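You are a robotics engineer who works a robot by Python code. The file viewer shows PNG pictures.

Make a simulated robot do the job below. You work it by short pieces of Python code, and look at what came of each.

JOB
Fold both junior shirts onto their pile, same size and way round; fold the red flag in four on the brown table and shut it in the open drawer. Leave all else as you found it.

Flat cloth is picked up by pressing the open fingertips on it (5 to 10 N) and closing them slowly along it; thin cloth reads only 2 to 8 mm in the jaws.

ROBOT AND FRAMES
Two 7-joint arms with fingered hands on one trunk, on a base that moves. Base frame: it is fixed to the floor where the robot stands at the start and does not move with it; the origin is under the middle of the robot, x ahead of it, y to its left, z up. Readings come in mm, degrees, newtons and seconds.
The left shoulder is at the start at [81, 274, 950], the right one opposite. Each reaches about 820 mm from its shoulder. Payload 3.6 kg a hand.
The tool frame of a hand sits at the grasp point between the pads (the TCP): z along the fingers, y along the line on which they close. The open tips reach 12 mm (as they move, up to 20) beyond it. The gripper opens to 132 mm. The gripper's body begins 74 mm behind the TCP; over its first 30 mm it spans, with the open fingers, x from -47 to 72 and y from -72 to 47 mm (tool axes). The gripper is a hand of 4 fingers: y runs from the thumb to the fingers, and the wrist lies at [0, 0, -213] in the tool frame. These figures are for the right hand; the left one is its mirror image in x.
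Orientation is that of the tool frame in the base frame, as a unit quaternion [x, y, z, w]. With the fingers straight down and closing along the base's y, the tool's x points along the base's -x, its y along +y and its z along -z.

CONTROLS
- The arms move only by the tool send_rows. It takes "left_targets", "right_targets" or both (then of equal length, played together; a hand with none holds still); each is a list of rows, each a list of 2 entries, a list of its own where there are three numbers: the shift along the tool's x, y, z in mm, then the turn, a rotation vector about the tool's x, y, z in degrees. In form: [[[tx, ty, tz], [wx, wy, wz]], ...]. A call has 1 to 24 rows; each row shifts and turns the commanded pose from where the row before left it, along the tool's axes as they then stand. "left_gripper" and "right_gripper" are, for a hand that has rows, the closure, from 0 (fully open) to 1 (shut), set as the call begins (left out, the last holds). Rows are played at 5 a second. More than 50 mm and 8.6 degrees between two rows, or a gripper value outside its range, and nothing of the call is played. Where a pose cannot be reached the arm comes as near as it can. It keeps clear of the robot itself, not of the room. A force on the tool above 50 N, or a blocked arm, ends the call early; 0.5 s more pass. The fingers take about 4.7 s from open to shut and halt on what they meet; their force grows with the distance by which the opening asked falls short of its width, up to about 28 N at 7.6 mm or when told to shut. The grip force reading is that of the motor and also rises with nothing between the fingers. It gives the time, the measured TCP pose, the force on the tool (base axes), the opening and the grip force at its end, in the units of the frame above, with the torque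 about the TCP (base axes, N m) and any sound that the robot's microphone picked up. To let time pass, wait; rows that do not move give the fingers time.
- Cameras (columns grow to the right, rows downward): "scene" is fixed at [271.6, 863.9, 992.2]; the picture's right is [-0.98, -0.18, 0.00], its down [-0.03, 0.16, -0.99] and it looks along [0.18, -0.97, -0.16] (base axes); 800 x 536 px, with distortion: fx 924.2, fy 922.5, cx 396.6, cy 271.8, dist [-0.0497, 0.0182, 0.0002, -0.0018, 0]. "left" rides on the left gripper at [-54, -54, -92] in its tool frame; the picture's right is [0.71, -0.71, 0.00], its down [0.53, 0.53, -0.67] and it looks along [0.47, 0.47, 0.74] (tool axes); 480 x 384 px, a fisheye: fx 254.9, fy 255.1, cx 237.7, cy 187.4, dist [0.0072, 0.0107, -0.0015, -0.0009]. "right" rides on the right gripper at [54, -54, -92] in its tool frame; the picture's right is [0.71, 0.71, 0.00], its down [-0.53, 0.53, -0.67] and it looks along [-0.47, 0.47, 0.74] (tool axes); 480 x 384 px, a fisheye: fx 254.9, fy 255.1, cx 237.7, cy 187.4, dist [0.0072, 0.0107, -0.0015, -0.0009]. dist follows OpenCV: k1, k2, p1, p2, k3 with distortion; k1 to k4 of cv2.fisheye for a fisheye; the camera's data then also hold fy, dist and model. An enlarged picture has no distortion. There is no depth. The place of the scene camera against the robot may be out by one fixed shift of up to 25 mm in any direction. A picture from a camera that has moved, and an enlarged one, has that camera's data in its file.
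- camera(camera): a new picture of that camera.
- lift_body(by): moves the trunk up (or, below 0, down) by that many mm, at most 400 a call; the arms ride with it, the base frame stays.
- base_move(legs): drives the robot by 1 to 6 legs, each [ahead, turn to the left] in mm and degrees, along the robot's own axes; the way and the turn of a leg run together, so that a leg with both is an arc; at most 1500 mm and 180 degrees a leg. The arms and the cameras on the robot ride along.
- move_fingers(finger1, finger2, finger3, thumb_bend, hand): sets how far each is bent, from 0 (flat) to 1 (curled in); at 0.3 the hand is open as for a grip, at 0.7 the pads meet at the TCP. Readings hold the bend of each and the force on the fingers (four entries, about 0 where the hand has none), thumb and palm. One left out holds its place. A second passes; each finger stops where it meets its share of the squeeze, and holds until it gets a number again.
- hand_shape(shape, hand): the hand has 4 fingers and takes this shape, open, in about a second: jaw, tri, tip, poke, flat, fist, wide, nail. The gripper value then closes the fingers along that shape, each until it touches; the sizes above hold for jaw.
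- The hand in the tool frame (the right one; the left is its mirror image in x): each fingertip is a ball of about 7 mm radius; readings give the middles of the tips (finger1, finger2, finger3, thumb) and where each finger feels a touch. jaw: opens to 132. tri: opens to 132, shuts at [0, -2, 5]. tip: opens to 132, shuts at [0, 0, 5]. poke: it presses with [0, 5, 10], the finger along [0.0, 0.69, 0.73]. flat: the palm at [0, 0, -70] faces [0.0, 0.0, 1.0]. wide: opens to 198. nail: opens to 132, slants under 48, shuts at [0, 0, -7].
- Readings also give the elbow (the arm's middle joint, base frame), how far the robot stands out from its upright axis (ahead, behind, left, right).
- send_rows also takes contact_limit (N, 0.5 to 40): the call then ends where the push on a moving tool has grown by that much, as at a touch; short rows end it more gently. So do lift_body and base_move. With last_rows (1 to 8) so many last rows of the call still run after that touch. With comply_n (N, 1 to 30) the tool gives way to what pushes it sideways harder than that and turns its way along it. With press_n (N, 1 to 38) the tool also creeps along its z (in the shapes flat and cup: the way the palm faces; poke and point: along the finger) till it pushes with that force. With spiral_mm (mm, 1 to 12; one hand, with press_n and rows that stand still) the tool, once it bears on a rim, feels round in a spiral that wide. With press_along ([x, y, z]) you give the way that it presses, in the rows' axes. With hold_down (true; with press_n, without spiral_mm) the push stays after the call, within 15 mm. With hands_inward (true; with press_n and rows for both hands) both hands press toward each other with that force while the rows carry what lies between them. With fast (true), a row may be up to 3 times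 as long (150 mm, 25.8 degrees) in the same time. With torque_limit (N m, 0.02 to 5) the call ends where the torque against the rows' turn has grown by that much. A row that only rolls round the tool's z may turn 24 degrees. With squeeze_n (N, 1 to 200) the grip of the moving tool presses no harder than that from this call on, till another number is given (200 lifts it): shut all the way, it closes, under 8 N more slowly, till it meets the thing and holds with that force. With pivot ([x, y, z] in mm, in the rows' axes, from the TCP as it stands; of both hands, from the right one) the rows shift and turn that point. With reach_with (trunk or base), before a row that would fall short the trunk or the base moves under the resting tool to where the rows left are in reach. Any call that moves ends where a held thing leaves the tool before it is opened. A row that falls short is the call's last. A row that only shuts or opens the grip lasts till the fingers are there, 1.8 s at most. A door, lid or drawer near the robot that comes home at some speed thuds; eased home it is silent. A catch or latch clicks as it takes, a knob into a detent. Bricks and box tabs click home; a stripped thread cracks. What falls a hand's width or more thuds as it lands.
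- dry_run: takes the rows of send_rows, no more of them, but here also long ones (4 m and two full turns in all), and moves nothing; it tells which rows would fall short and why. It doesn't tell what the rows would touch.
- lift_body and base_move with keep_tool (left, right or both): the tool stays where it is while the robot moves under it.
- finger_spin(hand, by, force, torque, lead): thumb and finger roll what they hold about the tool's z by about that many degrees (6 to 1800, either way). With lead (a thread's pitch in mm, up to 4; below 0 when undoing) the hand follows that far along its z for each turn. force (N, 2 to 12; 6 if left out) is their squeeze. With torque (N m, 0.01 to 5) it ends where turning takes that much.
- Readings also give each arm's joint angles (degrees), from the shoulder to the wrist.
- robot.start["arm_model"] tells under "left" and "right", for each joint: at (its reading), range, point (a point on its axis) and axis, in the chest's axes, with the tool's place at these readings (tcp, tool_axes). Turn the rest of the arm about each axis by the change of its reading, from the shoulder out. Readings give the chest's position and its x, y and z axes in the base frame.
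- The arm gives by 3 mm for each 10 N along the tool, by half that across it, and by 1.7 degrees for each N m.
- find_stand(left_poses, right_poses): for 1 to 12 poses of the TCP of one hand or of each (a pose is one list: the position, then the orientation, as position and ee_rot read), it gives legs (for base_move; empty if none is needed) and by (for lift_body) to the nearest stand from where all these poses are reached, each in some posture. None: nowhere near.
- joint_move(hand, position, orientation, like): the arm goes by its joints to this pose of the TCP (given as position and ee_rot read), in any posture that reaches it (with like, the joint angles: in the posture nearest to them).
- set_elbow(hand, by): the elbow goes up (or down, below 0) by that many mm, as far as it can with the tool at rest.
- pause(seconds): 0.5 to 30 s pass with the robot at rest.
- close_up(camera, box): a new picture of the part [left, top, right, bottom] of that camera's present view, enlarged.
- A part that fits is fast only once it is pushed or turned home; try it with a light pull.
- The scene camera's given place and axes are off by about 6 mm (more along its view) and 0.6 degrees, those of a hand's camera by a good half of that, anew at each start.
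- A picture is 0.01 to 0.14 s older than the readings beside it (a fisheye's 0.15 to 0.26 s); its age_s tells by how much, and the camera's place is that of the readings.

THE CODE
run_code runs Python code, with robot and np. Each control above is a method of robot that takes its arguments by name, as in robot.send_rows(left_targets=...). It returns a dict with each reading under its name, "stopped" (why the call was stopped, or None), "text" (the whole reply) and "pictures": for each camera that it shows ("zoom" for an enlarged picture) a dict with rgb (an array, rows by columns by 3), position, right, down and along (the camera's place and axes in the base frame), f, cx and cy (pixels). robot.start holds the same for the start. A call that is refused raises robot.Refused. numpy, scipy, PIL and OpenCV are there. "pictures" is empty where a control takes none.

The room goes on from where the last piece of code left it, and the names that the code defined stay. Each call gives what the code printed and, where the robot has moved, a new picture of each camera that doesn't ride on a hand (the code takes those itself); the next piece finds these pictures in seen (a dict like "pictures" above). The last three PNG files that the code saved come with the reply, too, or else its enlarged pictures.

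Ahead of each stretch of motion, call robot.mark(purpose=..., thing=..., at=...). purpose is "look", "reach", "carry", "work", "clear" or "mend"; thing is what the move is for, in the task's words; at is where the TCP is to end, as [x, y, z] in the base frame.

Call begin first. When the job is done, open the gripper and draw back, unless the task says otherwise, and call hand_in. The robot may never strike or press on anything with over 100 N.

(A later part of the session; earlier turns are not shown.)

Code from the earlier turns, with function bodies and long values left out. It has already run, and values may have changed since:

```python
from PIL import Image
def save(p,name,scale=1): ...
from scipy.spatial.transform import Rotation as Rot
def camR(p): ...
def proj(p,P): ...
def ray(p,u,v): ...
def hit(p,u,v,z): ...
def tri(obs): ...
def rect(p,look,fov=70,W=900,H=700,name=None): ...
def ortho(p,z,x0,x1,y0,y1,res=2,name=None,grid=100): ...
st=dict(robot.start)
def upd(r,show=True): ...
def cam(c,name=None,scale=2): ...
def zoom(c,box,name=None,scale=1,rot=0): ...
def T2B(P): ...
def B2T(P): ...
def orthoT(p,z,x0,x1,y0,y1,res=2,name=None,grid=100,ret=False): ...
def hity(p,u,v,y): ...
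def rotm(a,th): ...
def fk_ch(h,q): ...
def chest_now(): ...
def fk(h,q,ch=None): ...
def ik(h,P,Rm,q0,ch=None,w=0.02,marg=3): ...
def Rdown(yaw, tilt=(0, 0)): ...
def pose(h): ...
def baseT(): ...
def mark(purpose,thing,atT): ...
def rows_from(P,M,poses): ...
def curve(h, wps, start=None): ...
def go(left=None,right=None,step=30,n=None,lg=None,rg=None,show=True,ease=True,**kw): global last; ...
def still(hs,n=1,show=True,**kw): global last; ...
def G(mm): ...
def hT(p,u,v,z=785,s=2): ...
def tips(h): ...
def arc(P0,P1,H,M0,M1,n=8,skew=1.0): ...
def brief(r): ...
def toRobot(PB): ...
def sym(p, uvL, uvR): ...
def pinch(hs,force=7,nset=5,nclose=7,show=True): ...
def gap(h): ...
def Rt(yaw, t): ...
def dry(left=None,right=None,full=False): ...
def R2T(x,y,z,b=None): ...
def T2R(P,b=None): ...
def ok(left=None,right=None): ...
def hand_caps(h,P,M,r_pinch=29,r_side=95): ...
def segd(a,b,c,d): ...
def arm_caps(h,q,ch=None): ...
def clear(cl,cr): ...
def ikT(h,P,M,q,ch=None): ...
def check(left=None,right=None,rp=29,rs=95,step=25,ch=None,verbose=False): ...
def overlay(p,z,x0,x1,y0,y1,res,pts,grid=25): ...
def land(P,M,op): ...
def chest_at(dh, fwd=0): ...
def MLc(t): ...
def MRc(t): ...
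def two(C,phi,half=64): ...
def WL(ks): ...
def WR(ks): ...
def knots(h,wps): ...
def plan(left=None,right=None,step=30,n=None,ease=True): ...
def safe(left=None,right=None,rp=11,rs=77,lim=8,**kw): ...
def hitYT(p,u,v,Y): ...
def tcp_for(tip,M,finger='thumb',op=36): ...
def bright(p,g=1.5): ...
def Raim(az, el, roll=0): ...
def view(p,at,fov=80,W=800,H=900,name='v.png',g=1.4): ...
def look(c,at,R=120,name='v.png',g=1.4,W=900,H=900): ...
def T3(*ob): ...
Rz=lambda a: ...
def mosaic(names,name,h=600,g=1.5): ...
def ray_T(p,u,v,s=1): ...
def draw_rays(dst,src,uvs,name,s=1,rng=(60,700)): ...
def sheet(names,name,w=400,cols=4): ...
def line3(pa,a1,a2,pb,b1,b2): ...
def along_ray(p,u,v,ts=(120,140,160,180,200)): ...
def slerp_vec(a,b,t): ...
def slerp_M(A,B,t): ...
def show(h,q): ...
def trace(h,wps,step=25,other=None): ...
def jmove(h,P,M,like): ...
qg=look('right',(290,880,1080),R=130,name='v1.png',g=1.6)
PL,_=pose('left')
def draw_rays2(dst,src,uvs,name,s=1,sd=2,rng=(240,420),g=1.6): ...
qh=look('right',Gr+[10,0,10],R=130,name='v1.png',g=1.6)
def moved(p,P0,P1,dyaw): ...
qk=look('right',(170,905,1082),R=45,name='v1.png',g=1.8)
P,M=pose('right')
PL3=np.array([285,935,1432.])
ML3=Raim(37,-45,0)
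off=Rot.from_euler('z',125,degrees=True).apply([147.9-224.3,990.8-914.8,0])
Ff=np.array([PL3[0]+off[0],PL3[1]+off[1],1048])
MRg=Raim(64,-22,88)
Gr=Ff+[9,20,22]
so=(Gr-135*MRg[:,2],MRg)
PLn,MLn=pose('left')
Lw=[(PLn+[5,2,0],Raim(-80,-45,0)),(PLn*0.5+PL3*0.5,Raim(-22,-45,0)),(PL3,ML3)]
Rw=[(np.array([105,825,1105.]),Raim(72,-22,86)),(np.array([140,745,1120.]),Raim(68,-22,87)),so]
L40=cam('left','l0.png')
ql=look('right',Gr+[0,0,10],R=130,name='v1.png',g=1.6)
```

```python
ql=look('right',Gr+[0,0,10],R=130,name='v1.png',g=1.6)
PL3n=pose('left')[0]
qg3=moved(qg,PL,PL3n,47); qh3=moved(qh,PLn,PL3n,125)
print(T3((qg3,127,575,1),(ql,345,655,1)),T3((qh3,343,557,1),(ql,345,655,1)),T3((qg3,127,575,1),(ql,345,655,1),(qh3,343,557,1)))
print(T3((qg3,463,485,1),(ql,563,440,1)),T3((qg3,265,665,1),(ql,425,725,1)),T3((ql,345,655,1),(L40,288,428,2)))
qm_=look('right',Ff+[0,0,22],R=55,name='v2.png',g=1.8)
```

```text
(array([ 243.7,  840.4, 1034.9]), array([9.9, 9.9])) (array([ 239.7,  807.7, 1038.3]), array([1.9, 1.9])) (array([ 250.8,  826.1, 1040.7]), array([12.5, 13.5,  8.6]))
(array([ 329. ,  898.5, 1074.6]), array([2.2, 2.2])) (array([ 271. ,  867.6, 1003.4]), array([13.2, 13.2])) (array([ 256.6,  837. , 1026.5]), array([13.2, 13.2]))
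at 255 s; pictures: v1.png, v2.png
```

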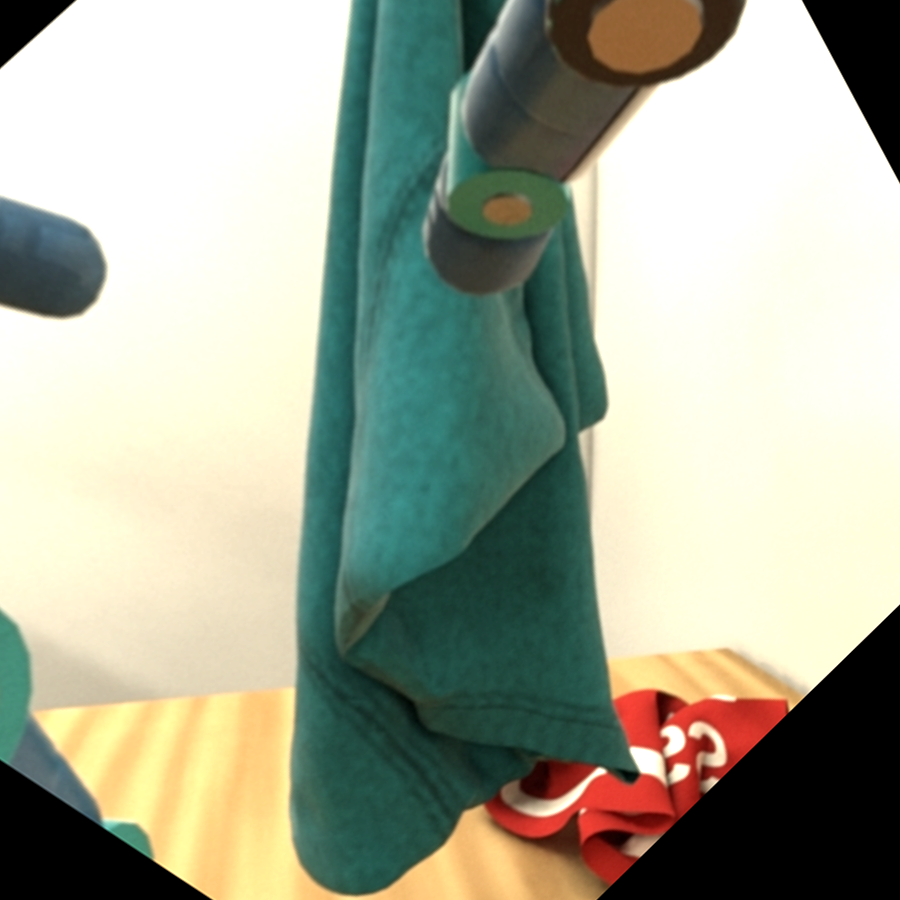

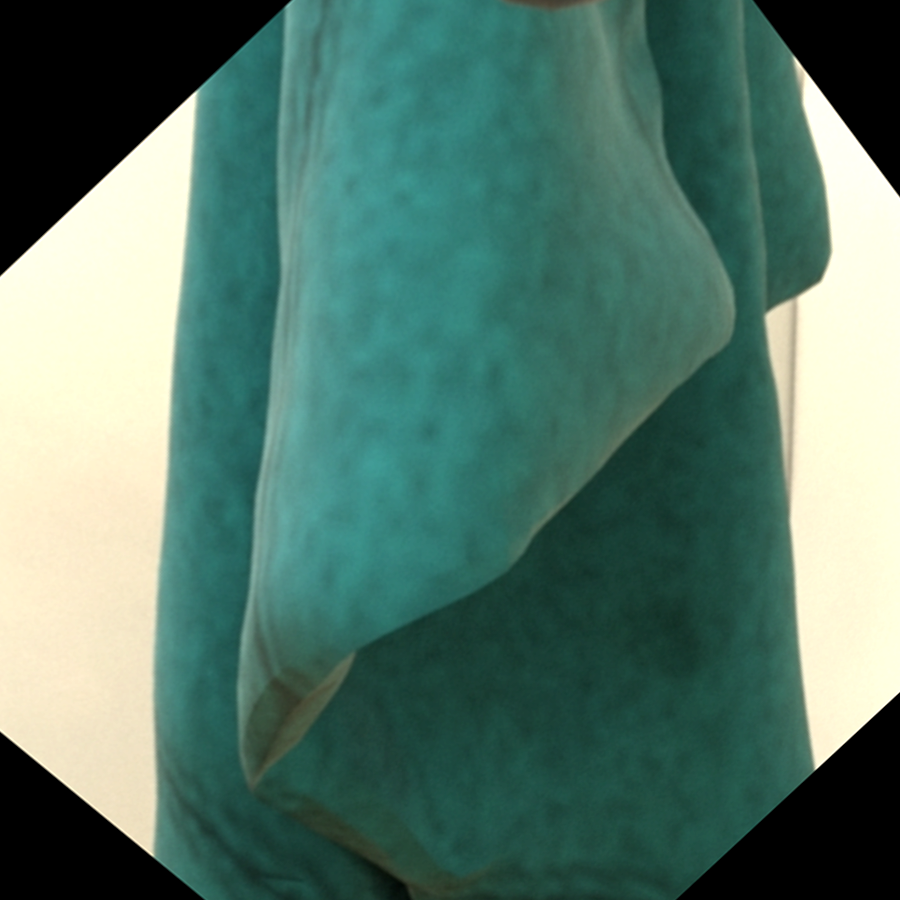

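```python
Ff=np.array([242,822,1033.]); MRg=Raim(54,-22,88); Gr=Ff+np.array([0.1,0.26,0.96])*27+12*np.array([np.cos(np.radians(47)),np.sin(np.radians(47)),0])
print(Gr); dry(right=[(Gr-50*MRg[:,2],MRg),(Gr+10*MRg[:,2],MRg)])
mark('reach','teal junior shirt, shoulder',Gr)
r=safe(right=[(Gr-50*MRg[:,2],MRg)],rp=32,rs=90,step=18)
qn=look('right',Ff+[3,5,20],R=50,name='v2.png',g=1.8); print(B2T(qn['position']))
```

```text
[ 252.88  837.8  1058.92]
[4 rows] every row is in reach
n 3 hands (233.2, 'f2', 'sideB', 0) arms (334.0, 'f2', 'fore', 2) ik err 0.2 q end {'left': [111, 27, -68, 65, -117, 98, 76], 'right': [13, 5, -24, 109, -163, 50, 83]}
[2 rows] every row is in reach
t=257.6 stop=None baseT=[-273.1  683.9   17.6] chestz=1346.6
 left: T=[ 285.   935.2 1432.3] z_ax=[ 0.56  0.43 -0.71] y_ax=[-0.57 -0.42 -0.71] F=[-0.7  4.   0.5] open=0.0 ff=28.1 q=[111, 27, -68, 65, -117, 98, 76]
 right: T=[ 223.7  801.6 1078.9] z_ax=[ 0.54  0.75 -0.37] y_ax=[-0.82  0.57 -0.03] F=[-0.6 -0.4  0. ] open=49.3 ff=0.1 q=[14, 7, -26, 109, -164, 49, 86]
  >> stops so far: 1, the hardest at 52 N
[ 207.57  684.75 1064.2 ]
at 258 s; pictures: scene, v2.png
```

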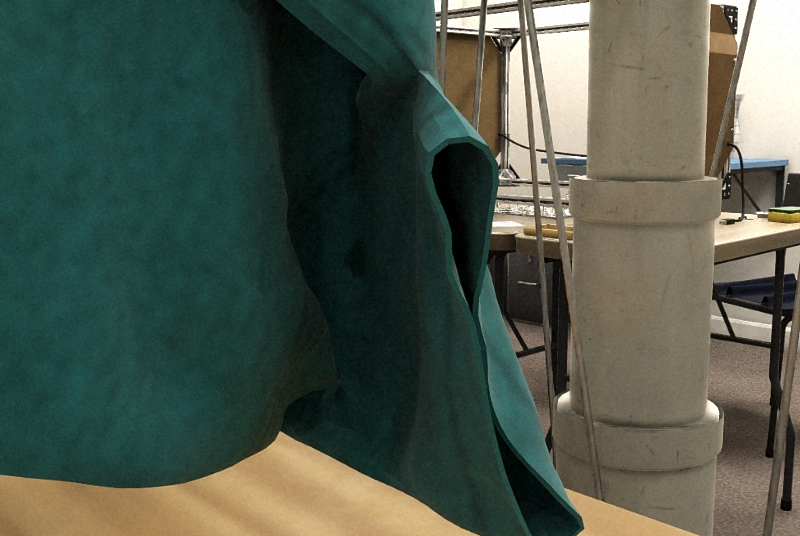

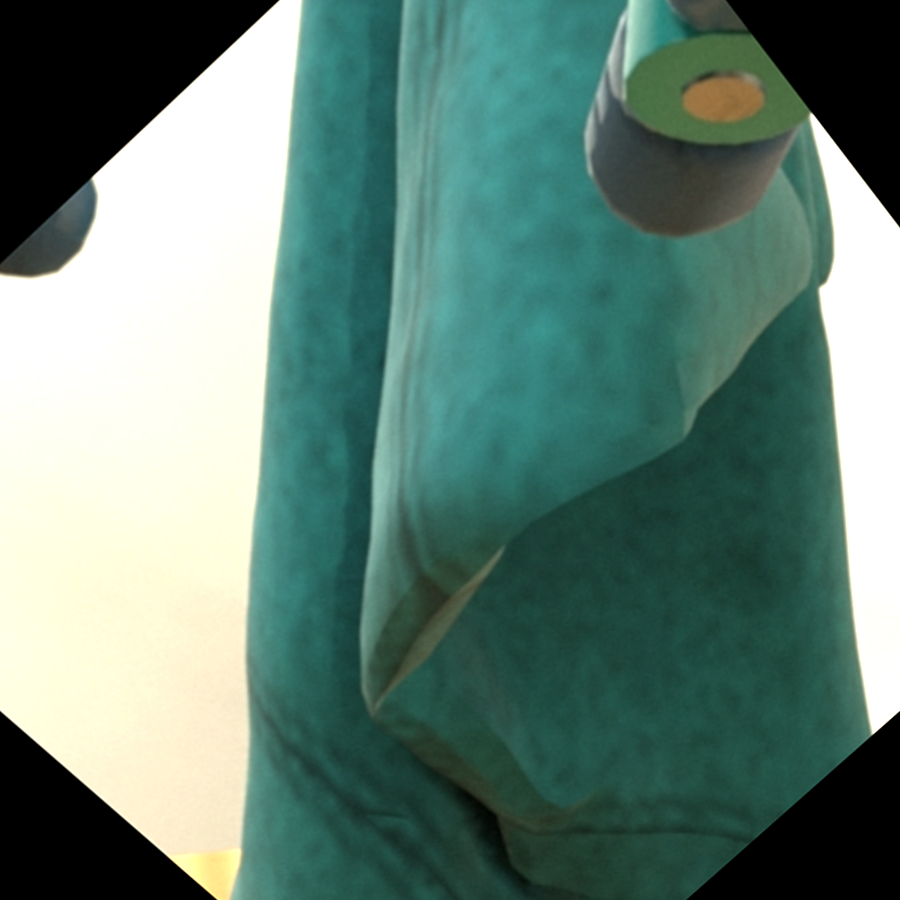

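```python
for nm,a,b in [('tip',(254,791),(373,713)),('seam end',(277,675),(422,575)),('edge1',(355,652),(505,547)),('edge2',(510,567),(686,437)),('cuff',(728,345),(808,280)),('collar',(415,890),(500,820))]:
    X,e=T3((qm_,*a,1),(qn,*b,1)); print(nm,X,e,'tool',(MRg.T@(X-Gr)).round(1),np.linalg.norm(X-PL3n).round())
```

```text
tip [ 246.3  877.1 1009.9] [0.3 0.3] tool [34.  29.6 44.3] 428.0
seam end [ 247.9  853.  1034.9] [0.6 0.6] tool [18.3 13.6 17.7] 407.0
edge1 [ 257.9  848.4 1038.9] [0.6 0.6] tool [14.2  2.7 18.2] 404.0
edge2 [ 274.9  830.4 1054.1] [0.5 0.5] tool [  2.6 -22.1   8.3] 392.0
cuff [ 323.3  886.1 1075.6] [0.3 0.3] tool [-44.6 -30.1  68.4] 362.0
collar [276.2 907.6 979.1] [0.6 0.6] tool [46.9 23.8 95. ] 454.0
at 258 s; pictures: none, as the robot has not moved
```

```python
MRg=Raim(86,-16,70); Gr=np.array([274,853,1075.])
so=Gr-58*MRg[:,2]
for nm,t in (('up',[-96,0,-9]),('low',[96,0,-9]),('f2',[0,40,5]),('th',[0,-40,5]),('cam',[60,-60,-98])): print(nm,(Gr+MRg@t).round())
mark('reach','teal junior shirt, sleeve',Gr)
r=safe(right=[(so,MRg),(Gr,MRg)],rp=40,rs=90,step=20,rg=G(68))
qo=look('right',Gr,R=60,name='v2.png',g=1.8); R41=cam('right','r0.png')
```

```text
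up [ 242.  871. 1164.]
low [304. 817. 991.]
f2 [ 237.  857. 1060.]
th [ 312.  859. 1087.]
cam [ 343.  744. 1068.]
n 9 hands (226.6, 'f2', 'sideB', 3) arms (322.3, 'f2', 'fore', 8) ik err 0.0 q end {'left': [111, 27, -68, 65, -117, 98, 76], 'right': [38, 17, -31, 72, -88, 41, 9]}
[8 rows] every row is in reach
t=262.1 stop=None baseT=[-273.1  683.9   17.6] chestz=1346.6
 left: T=[ 285.4  934.7 1432.3] z_ax=[ 0.56  0.43 -0.71] y_ax=[-0.57 -0.42 -0.71] F=[-0.6  3.9  0.3] open=0.0 ff=28.4 q=[111, 27, -68, 65, -117, 98, 76]
 right: T=[ 276.2  851.8 1074.7] z_ax=[ 0.07  0.96 -0.27] y_ax=[-0.94 -0.03 -0.33] F=[-0.5 -0.7 -0.1] open=67.3 ff=0.0 q=[41, 22, -38, 72, -81, 36, 8]
  >> stops so far: 1, the hardest at 52 N
at 262 s; pictures: scene, v2.png, r0.png
```

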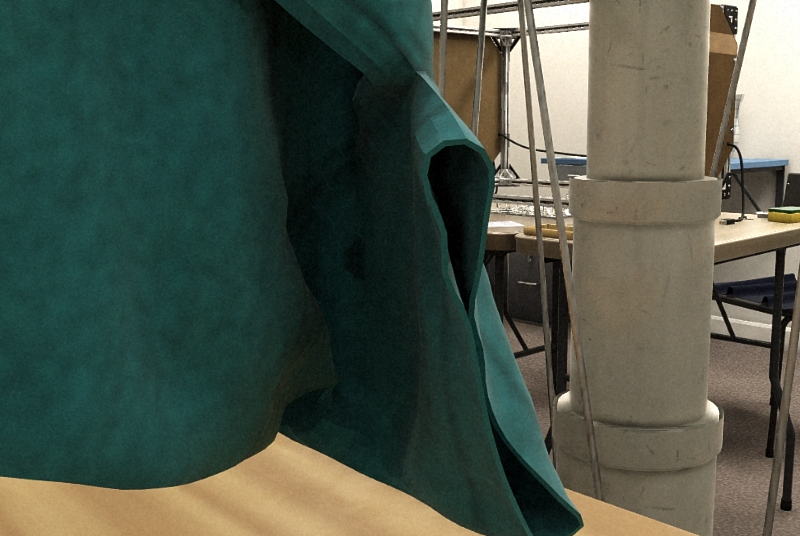

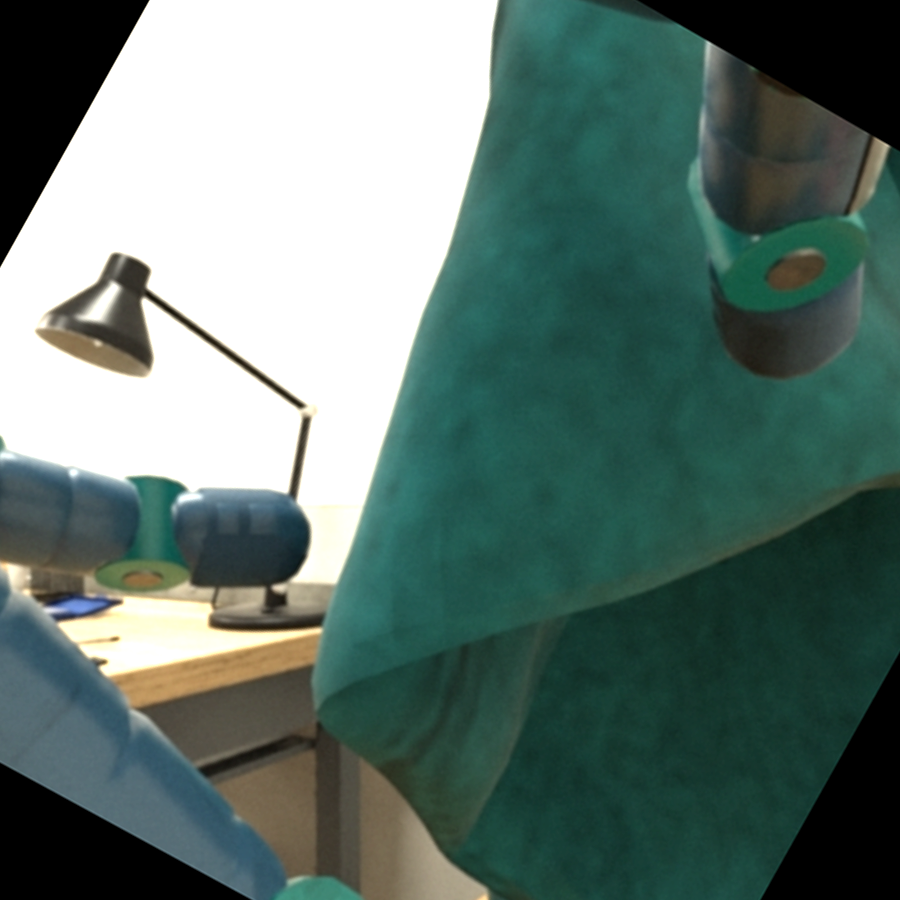

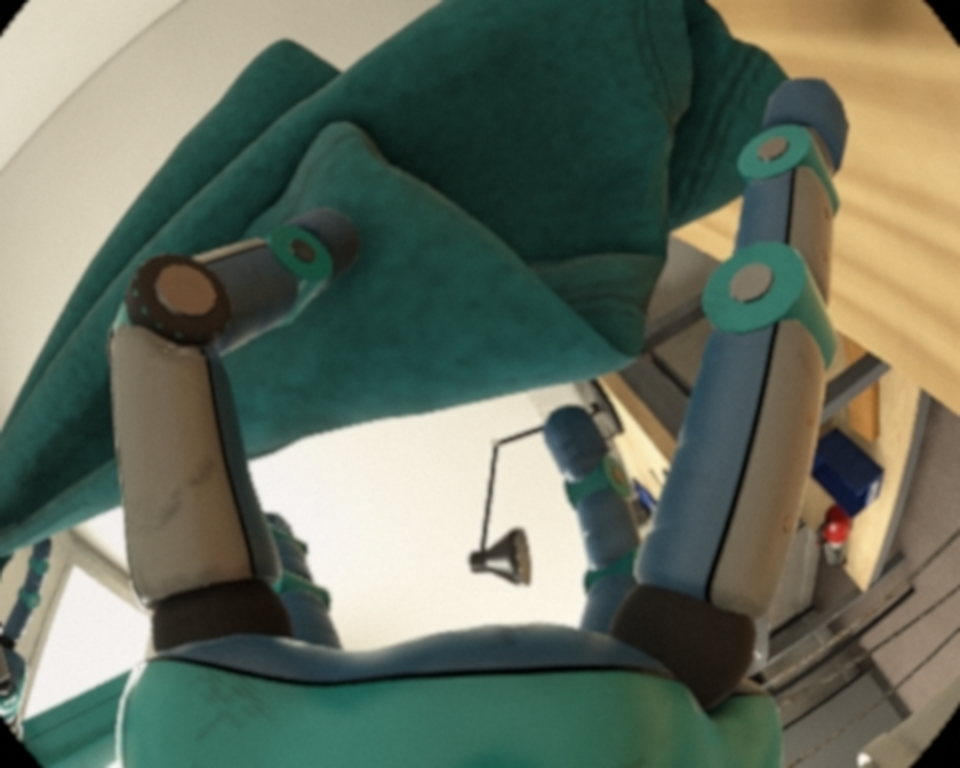

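```python
P,M=pose('right'); print('f2',P+M@st['right_fingertips'][1],'th',P+M@st['right_fingertips'][3],B2T(qo['position']))
for nm,a,b in [('kink',(373,713),(455,858)),('seam end',(422,575),(415,790)),('e1',(505,547),(318,712)),('e1b',(530,520),(318,712)),('e2',(686,437),(318,712)),('e2b',(686,437),(545,618)),('e1c',(445,595),(318,712))]:
    X,e=T3((qn,*a,1),(qo,*b,1)); print(nm,X,e,'tool',(M.T@(X-P)).round(1),np.linalg.norm(X-PL3n).round())
draw_rays2(qn,qo,[(318,712),(430,650),(545,618),(700,560),(860,490)],'v1.png',sd=1,rng=(60,220),g=1.8)
```

```text
f2 [ 238.39  855.79 1059.85] th [ 314.01  857.97 1086.47] [ 338.05  751.02 1068.4 ]
kink [ 249.9  893.  1004.4] [0.6 0.6] tool [43.5 46.9 57. ] 431.0
seam end [ 254.4  873.2 1026.5] [4.4 4.4] tool [30.5 35.9 32.2] 412.0
e1 [ 257.5  846.  1039.4] [0.5 0.5] tool [27.5 29.4  2.8] 404.0
e1b [ 260.1  842.9 1041.8] [0.9 0.9] tool [27.  26.3 -0.6] 402.0
e2 [ 274.2  826.  1050. ] [4.1 4.1] tool [ 28.9  10.7 -18.1] 398.0
e2b [ 286.8  855.3 1052.7] [0.8 0.8] tool [22.3 -2.8 10.1] 388.0
e1c [ 251.1  853.2 1034.6] [3. 3.] tool [27.8 36.9 10.6] 407.0
at 262 s; pictures: v1.png
```

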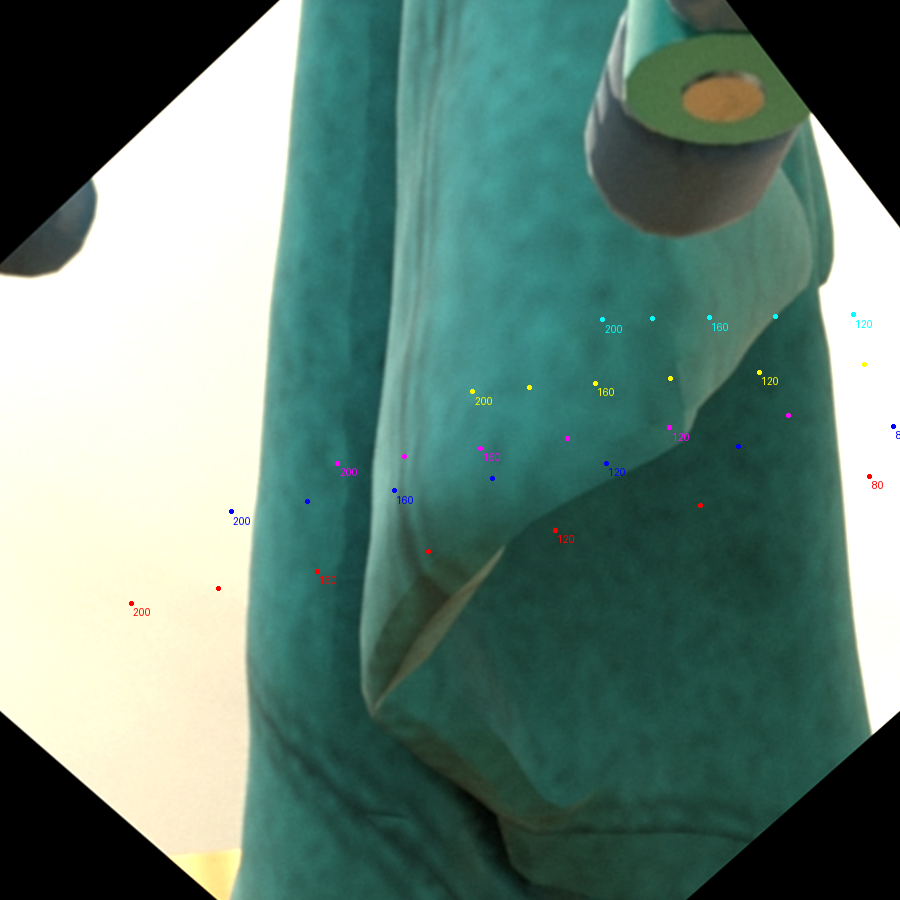

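```python
MRg=Raim(68,-16,63); Gr=np.array([268,867,1065.])
mark('reach','teal junior shirt, sleeve',Gr)
r=safe(right=[(Gr,MRg)],rp=40,rs=90,step=16,show=False)
if r is not None and not r['stopped']:
    r=still(['right'],2,right_gripper=1)
print(gap('right'),st['right_fingertips'])
qo=look('right',Gr,R=60,name='v2.png',g=1.8); R41=cam('right','r0.png')
```

```text
n 3 hands (232.7, 'f2', 'sideB', 0) arms (313.9, 'f2', 'fore', 2) ik err 0.0 q end {'left': [111, 27, -68, 65, -117, 98, 76], 'right': [31, 13, -33, 83, -130, 28, 41]}
[3 rows] every row is in reach
t=267.4 stop=None baseT=[-273.1  683.9   17.6] chestz=1346.1
 left: T=[ 285.3  934.8 1432.3] z_ax=[ 0.56  0.43 -0.71] y_ax=[-0.57 -0.42 -0.71] F=[-0.7  3.9  0.2] open=0.0 ff=27.8 q=[111, 27, -68, 65, -117, 98, 76]
 right: T=[ 267.4  866.8 1064.6] z_ax=[ 0.36  0.89 -0.28] y_ax=[-0.87  0.22 -0.44] F=[-0.4 -0.4  0. ] open=0.0 ff=27.7 q=[34, 18, -41, 84, -134, 24, 52]
  >> stops so far: 1, the hardest at 52 N
12.5 [[80.9, -0.6, 0.8], [0.5, 5.1, 9.2], [-80.3, -0.4, 1.6], [-0.3, -7.4, 6.9]]
at 268 s; pictures: scene, v2.png, r0.png
```

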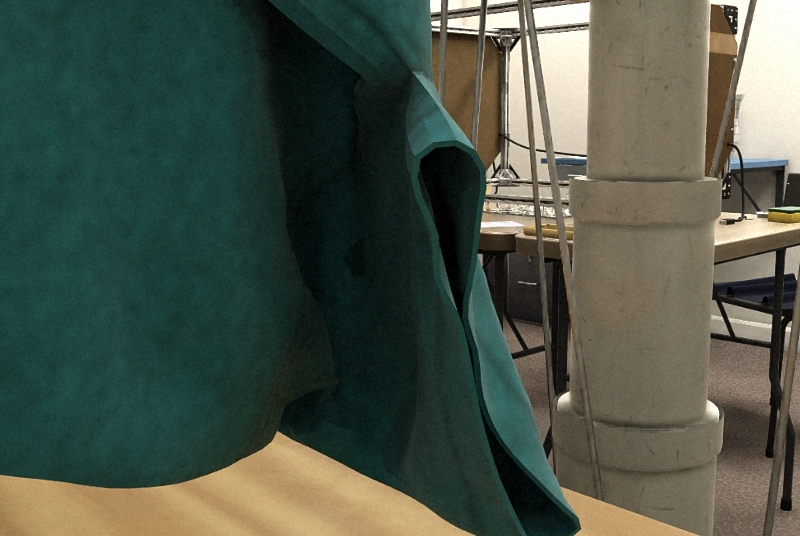

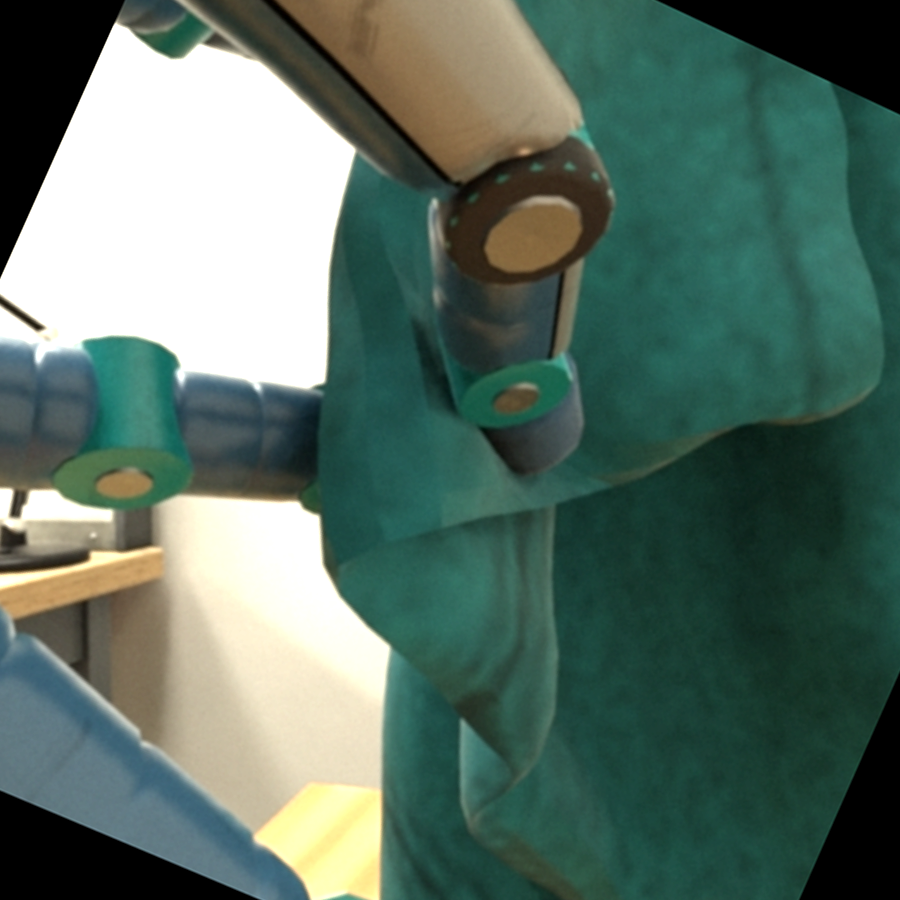

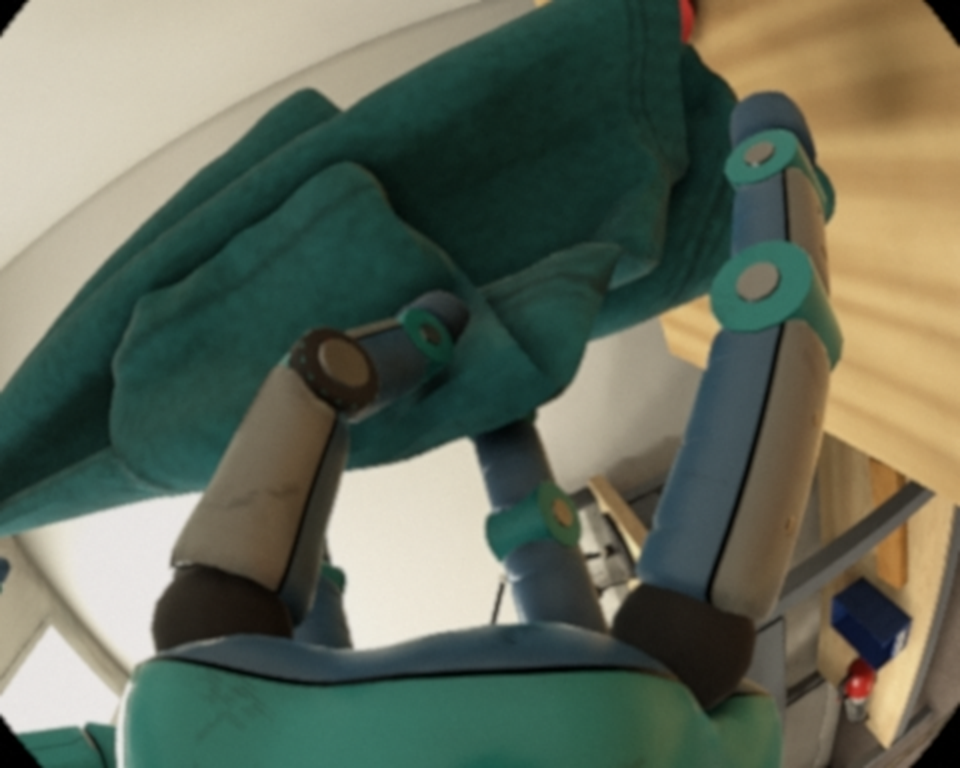

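```python
mark('carry','teal junior shirt, spread it',[430,505,1345])
r=upd(robot.base_move(legs=[[0,-17.6]]))
PL0,ML0=pose('left'); PR0,MR0=pose('right'); print(np.linalg.norm(PL0-PR0))
PL1=np.array([430,882,1345.]); PR1=np.array([430,504,1345.]); ML1=Raim(0,-45,0); MR1=Raim(0,-45,0)
Lw=[];Rw=[]
for t in np.linspace(0,1,6)[1:]:
    pl=PL0*(1-t)+PL1*t; pl[2]=PL0[2]+(PL1[2]-PL0[2])*t**2
    d=slerp_vec(PR0-PL0,PR1-PL1,t)
    Lw.append((pl,slerp_M(ML0,ML1,t))); Rw.append((pl+d,slerp_M(MR0,MR1,t)))
print([w[0].round().tolist() for w in Rw])
check(left=Lw,right=Rw,rp=11,rs=85); dry(left=Lw,right=Rw); trace('right',Rw,60)
```

```text
t=269.5 stop=None baseT=[-273.4  701.2   -0.2] chestz=1346.1
 left: T=[ 335.4  768.9 1432.6] z_ax=[ 0.67  0.23 -0.71] y_ax=[-0.67 -0.23 -0.71] F=[0.3 3.9 0.3] open=0.0 ff=27.9 q=[111, 27, -68, 65, -117, 98, 76]
 right: T=[ 297.9  709.7 1064.4] z_ax=[ 0.61  0.74 -0.28] y_ax=[-0.77  0.47 -0.44] F=[-0.6 -0.3 -0.3] open=0.0 ff=27.7 q=[35, 18, -41, 84, -133, 24, 52]
  >> stops so far: 1, the hardest at 52 N
374.8153145216986
[[320.0, 631.0, 1091.0], [345.0, 565.0, 1138.0], [372.0, 519.0, 1200.0], [400.0, 497.0, 1272.0], [430.0, 504.0, 1345.0]]
n 17 hands (188.9, 'sideA', 'sideB', 15) arms (290.0, 'fore', 'fore', 16) ik err 0.0 q end {'left': [94, 41, -67, 67, -116, 71, 48], 'right': [84, 36, -45, 66, -131, 81, 40]}
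[10 rows] every row is in reach
[ 305.  682. 1071.] [  35   22  -40   87 -134   28   53] 0.0
[ 315.  648. 1084.] [  36   26  -38   90 -135   34   54] 0.0
[ 327.  611. 1102.] [  39   31  -37   92 -134   40   55] 0.0
[ 340.  574. 1130.] [  43   36  -36   94 -133   47   55] 0.0
[ 356.  542. 1163.] [  48   40  -36   93 -131   55   54] 0.0
[ 372.  518. 1202.] [  55   42  -37   91 -130   62   52] 0.0
[ 389.  501. 1244.] [  63   43  -38   87 -129   69   49] 0.0
[ 405.  497. 1283.] [  71   41  -40   81 -129   74   46] 0.0
[ 419.  499. 1318.] [  78   39  -42   73 -130   78   43] 0.0
[ 430.  504. 1345.] [  84   36  -45   66 -131   81   40] 0.0
at 270 s; pictures: scene
```

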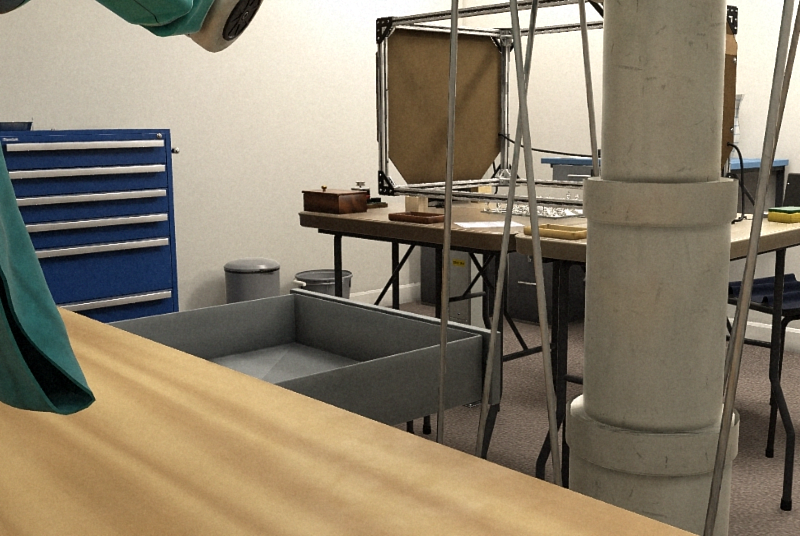

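```python
mark('work','teal junior shirt, spread it',PR1)
r=go(left=Lw,right=Rw,step=26)
print(gap('left'),gap('right'))
```

```text
t=273.9 stop=None baseT=[-273.4  701.2   -0.2] chestz=1346.6
 left: T=[ 430.5  882.1 1344.5] z_ax=[ 0.7   0.   -0.71] y_ax=[-0.71 -0.   -0.7 ] F=[0.8 3.9 0.1] open=0.0 ff=28.4 q=[94, 42, -66, 67, -116, 71, 48]
 right: T=[ 429.5  504.1 1345.4] z_ax=[ 0.7  -0.01 -0.71] y_ax=[-0.71  0.   -0.7 ] F=[-1.   0.1 -0.6] open=0.0 ff=28.2 q=[84, 36, -44, 67, -132, 82, 40]
  >> stops so far: 1, the hardest at 52 N
9.1 12.6
at 274 s; pictures: scene
```

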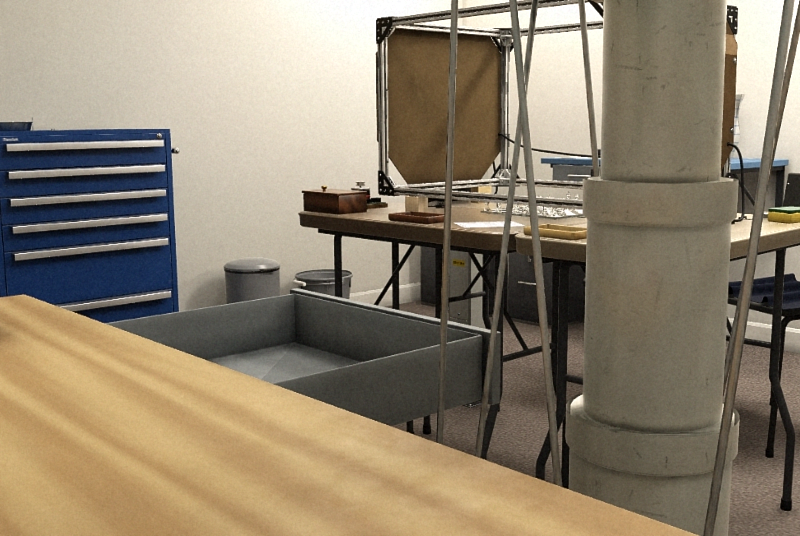

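```python
L42=cam('left','l0.png'); R42=cam('right','r0.png')
zl=zoom('left',[0,0,480,384],None); zr=zoom('right',[0,0,480,384],None)
a=np.hstack([bright(zl,1.4)['rgb'],bright(zr,1.4)['rgb']]); Image.fromarray(a).resize((a.shape[1]*2,a.shape[0]*2),Image.LANCZOS).save('v1.png')
```

```text
at 276 s; pictures: l0.png, r0.png, v1.png
```

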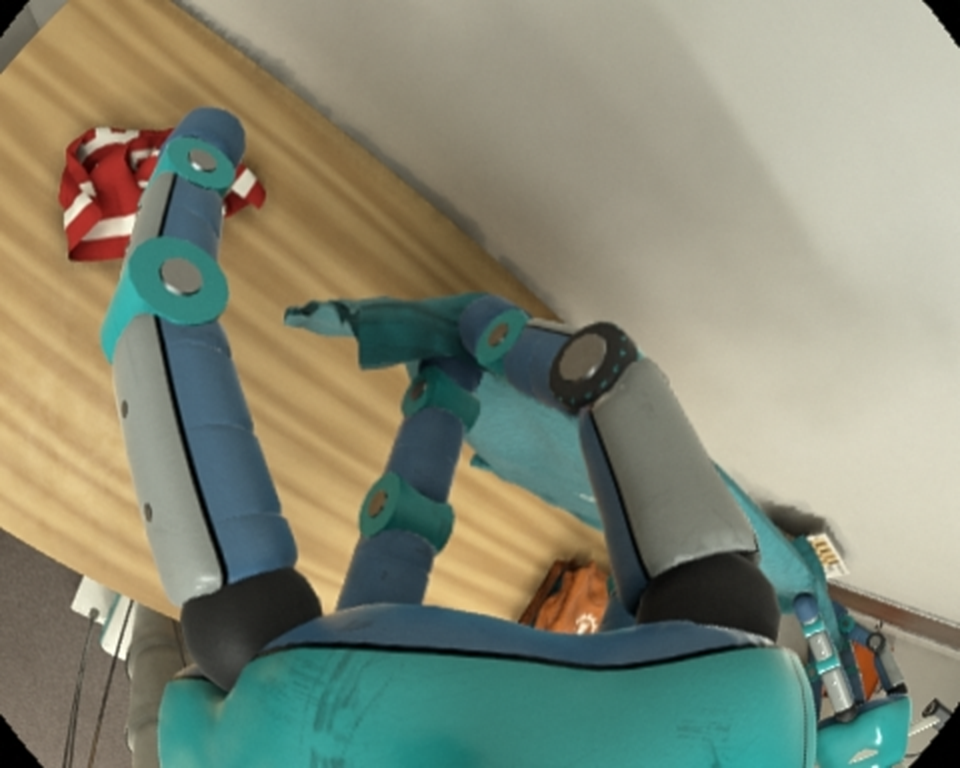

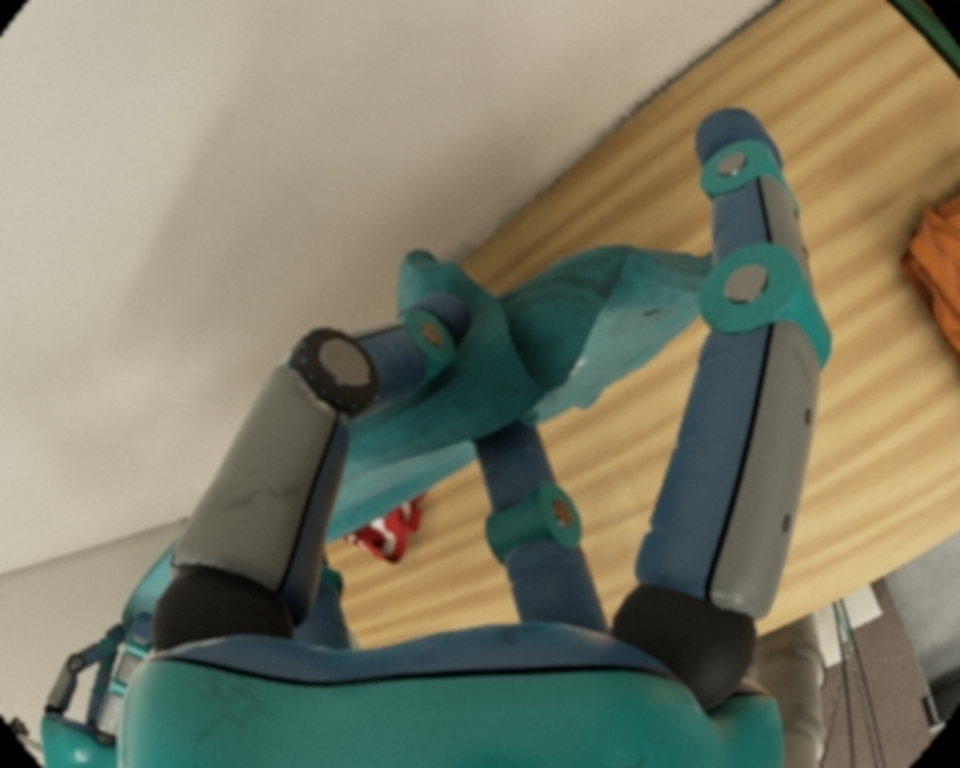

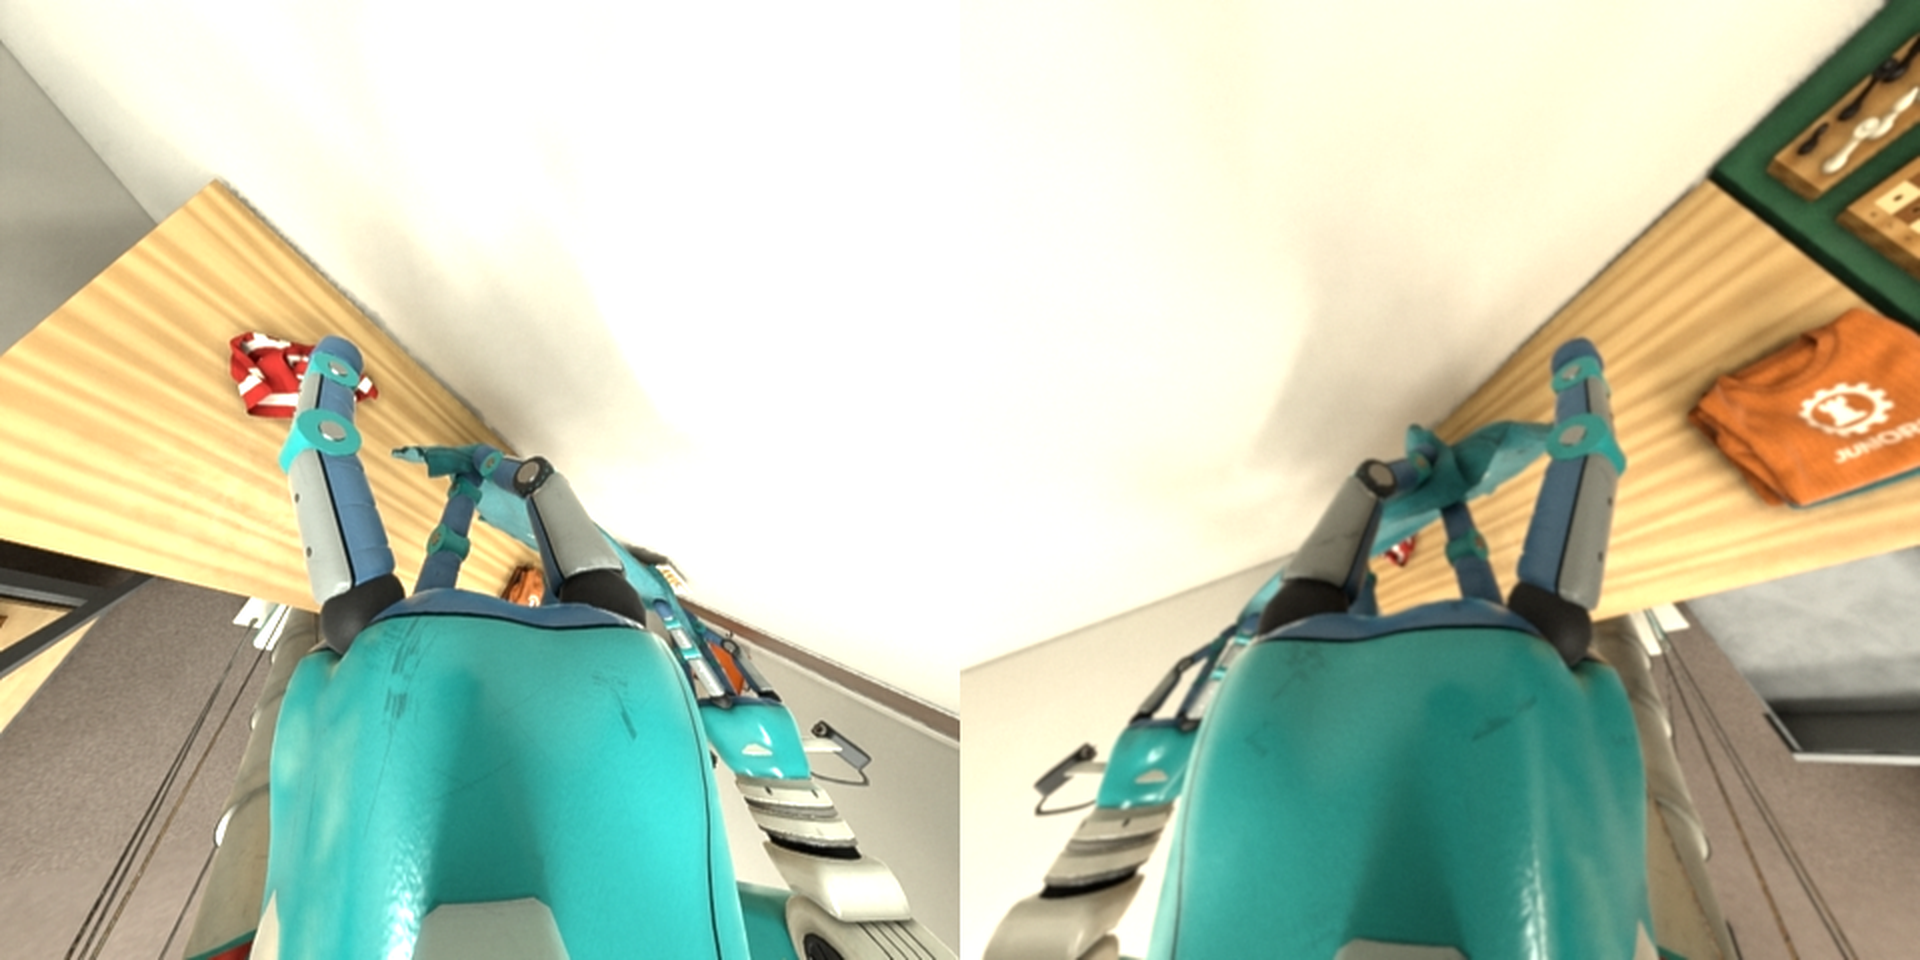

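```python
path=[(505,1285,-38),(490,1235,-38),(410,1175,-42),(290,1070,-50),(170,950,-60),(80,855,-70),(32,812,-75)]
Lw=[(np.array([x,883,z]),Raim(0,e,0)) for x,z,e in path]; Rw=[(np.array([x,503,z+3]),Raim(0,e,0)) for x,z,e in path]
mark('work','teal junior shirt, lay it flat',Rw[-1][0])
r=safe(left=Lw,right=Rw,rp=11,rs=85,step=24)
print(gap('left'),gap('right'))
L43=cam('left','l0.png'); R43=cam('right','r0.png')
```

```text
n 26 hands (189.6, 'sideA', 'sideB', 0) arms (289.6, 'fore', 'wrist', 0) ik err 0.0 q end {'left': [38, 40, -92, 106, -158, 67, 94], 'right': [21, 39, -70, 107, -163, 72, 74]}
[19 rows] every row is in reach
t=284.0 stop=None baseT=[-273.4  701.2   -0.2] chestz=1346.1
 left: T=[ 32.9 884.9 811.5] z_ax=[ 0.26 -0.   -0.96] y_ax=[-0.96  0.   -0.26] F=[0.  1.4 0.1] open=0.0 ff=28.4 q=[39, 40, -93, 106, -158, 66, 94]
 right: T=[ 35.  502.8 812.7] z_ax=[ 0.26  0.   -0.96] y_ax=[-0.96 -0.01 -0.26] F=[-0.3  0.1 -0.1] open=0.0 ff=28.1 q=[20, 39, -70, 106, -163, 72, 74]
  >> stops so far: 1, the hardest at 52 N
10.3 12.6
at 284 s; pictures: scene, l0.png, r0.png
```

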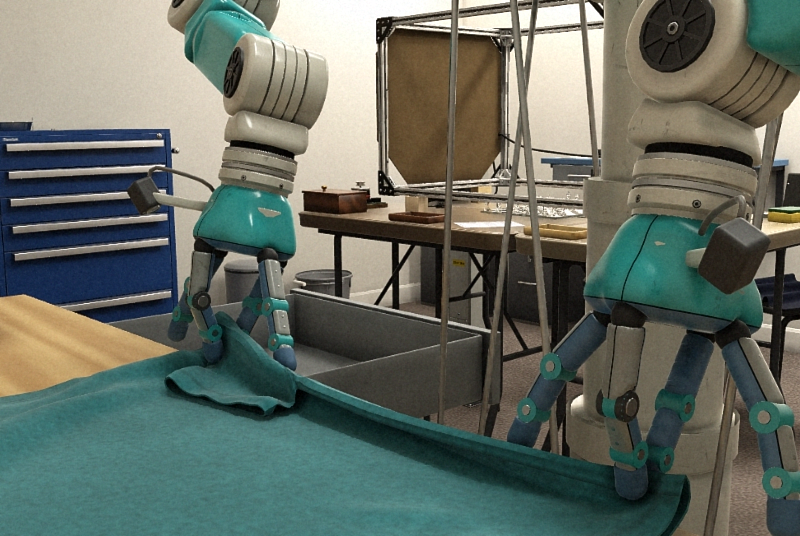

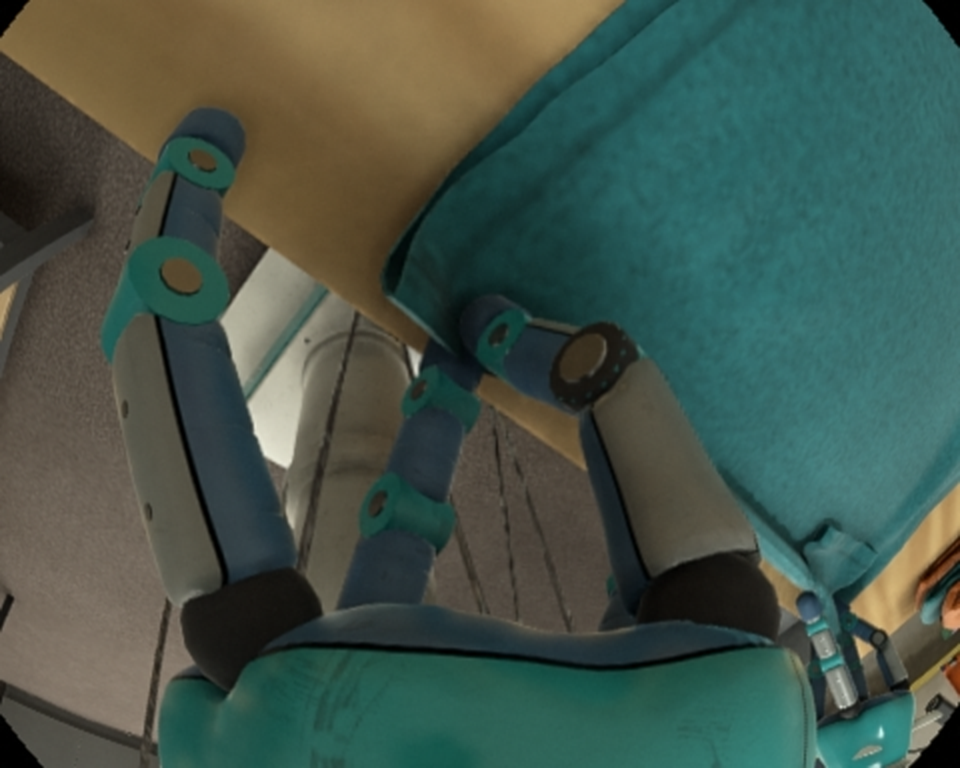

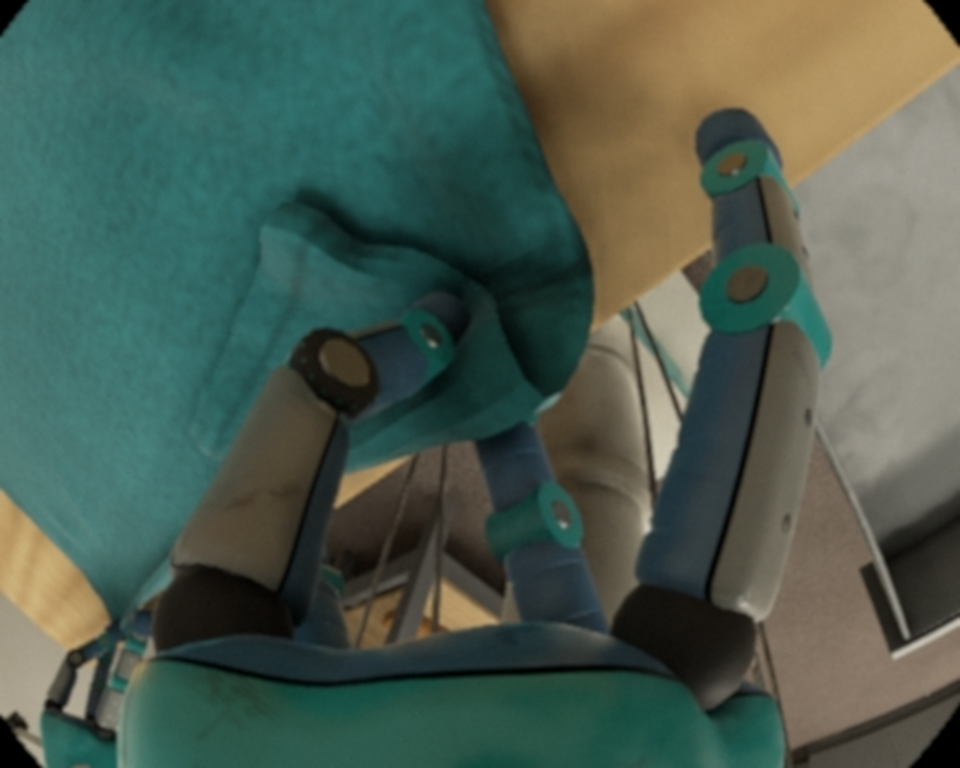

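```python
zl=zoom('left',[0,0,480,384],None); zr=zoom('right',[0,0,480,384],None)
ps=cam('scene')
a=orthoT(zl,787,-50,560,330,1000,1.2,None,50); b=orthoT(zr,787,-50,560,330,1000,1.2,None,50); c=orthoT(ps,787,-50,560,330,1000,1.2,None,50)
Image.fromarray(np.hstack([a,b,c])).save('v1.png')
z5=zoom('scene',[100,280,400,480],'v2.png')
a=np.hstack([bright(zl,1.4)['rgb'],bright(zr,1.4)['rgb']]); Image.fromarray(a).resize((a.shape[1]*2,a.shape[0]*2),Image.LANCZOS).save('v3.png')
```

```text
at 284 s; pictures: v1.png, v2.png, v3.png
```

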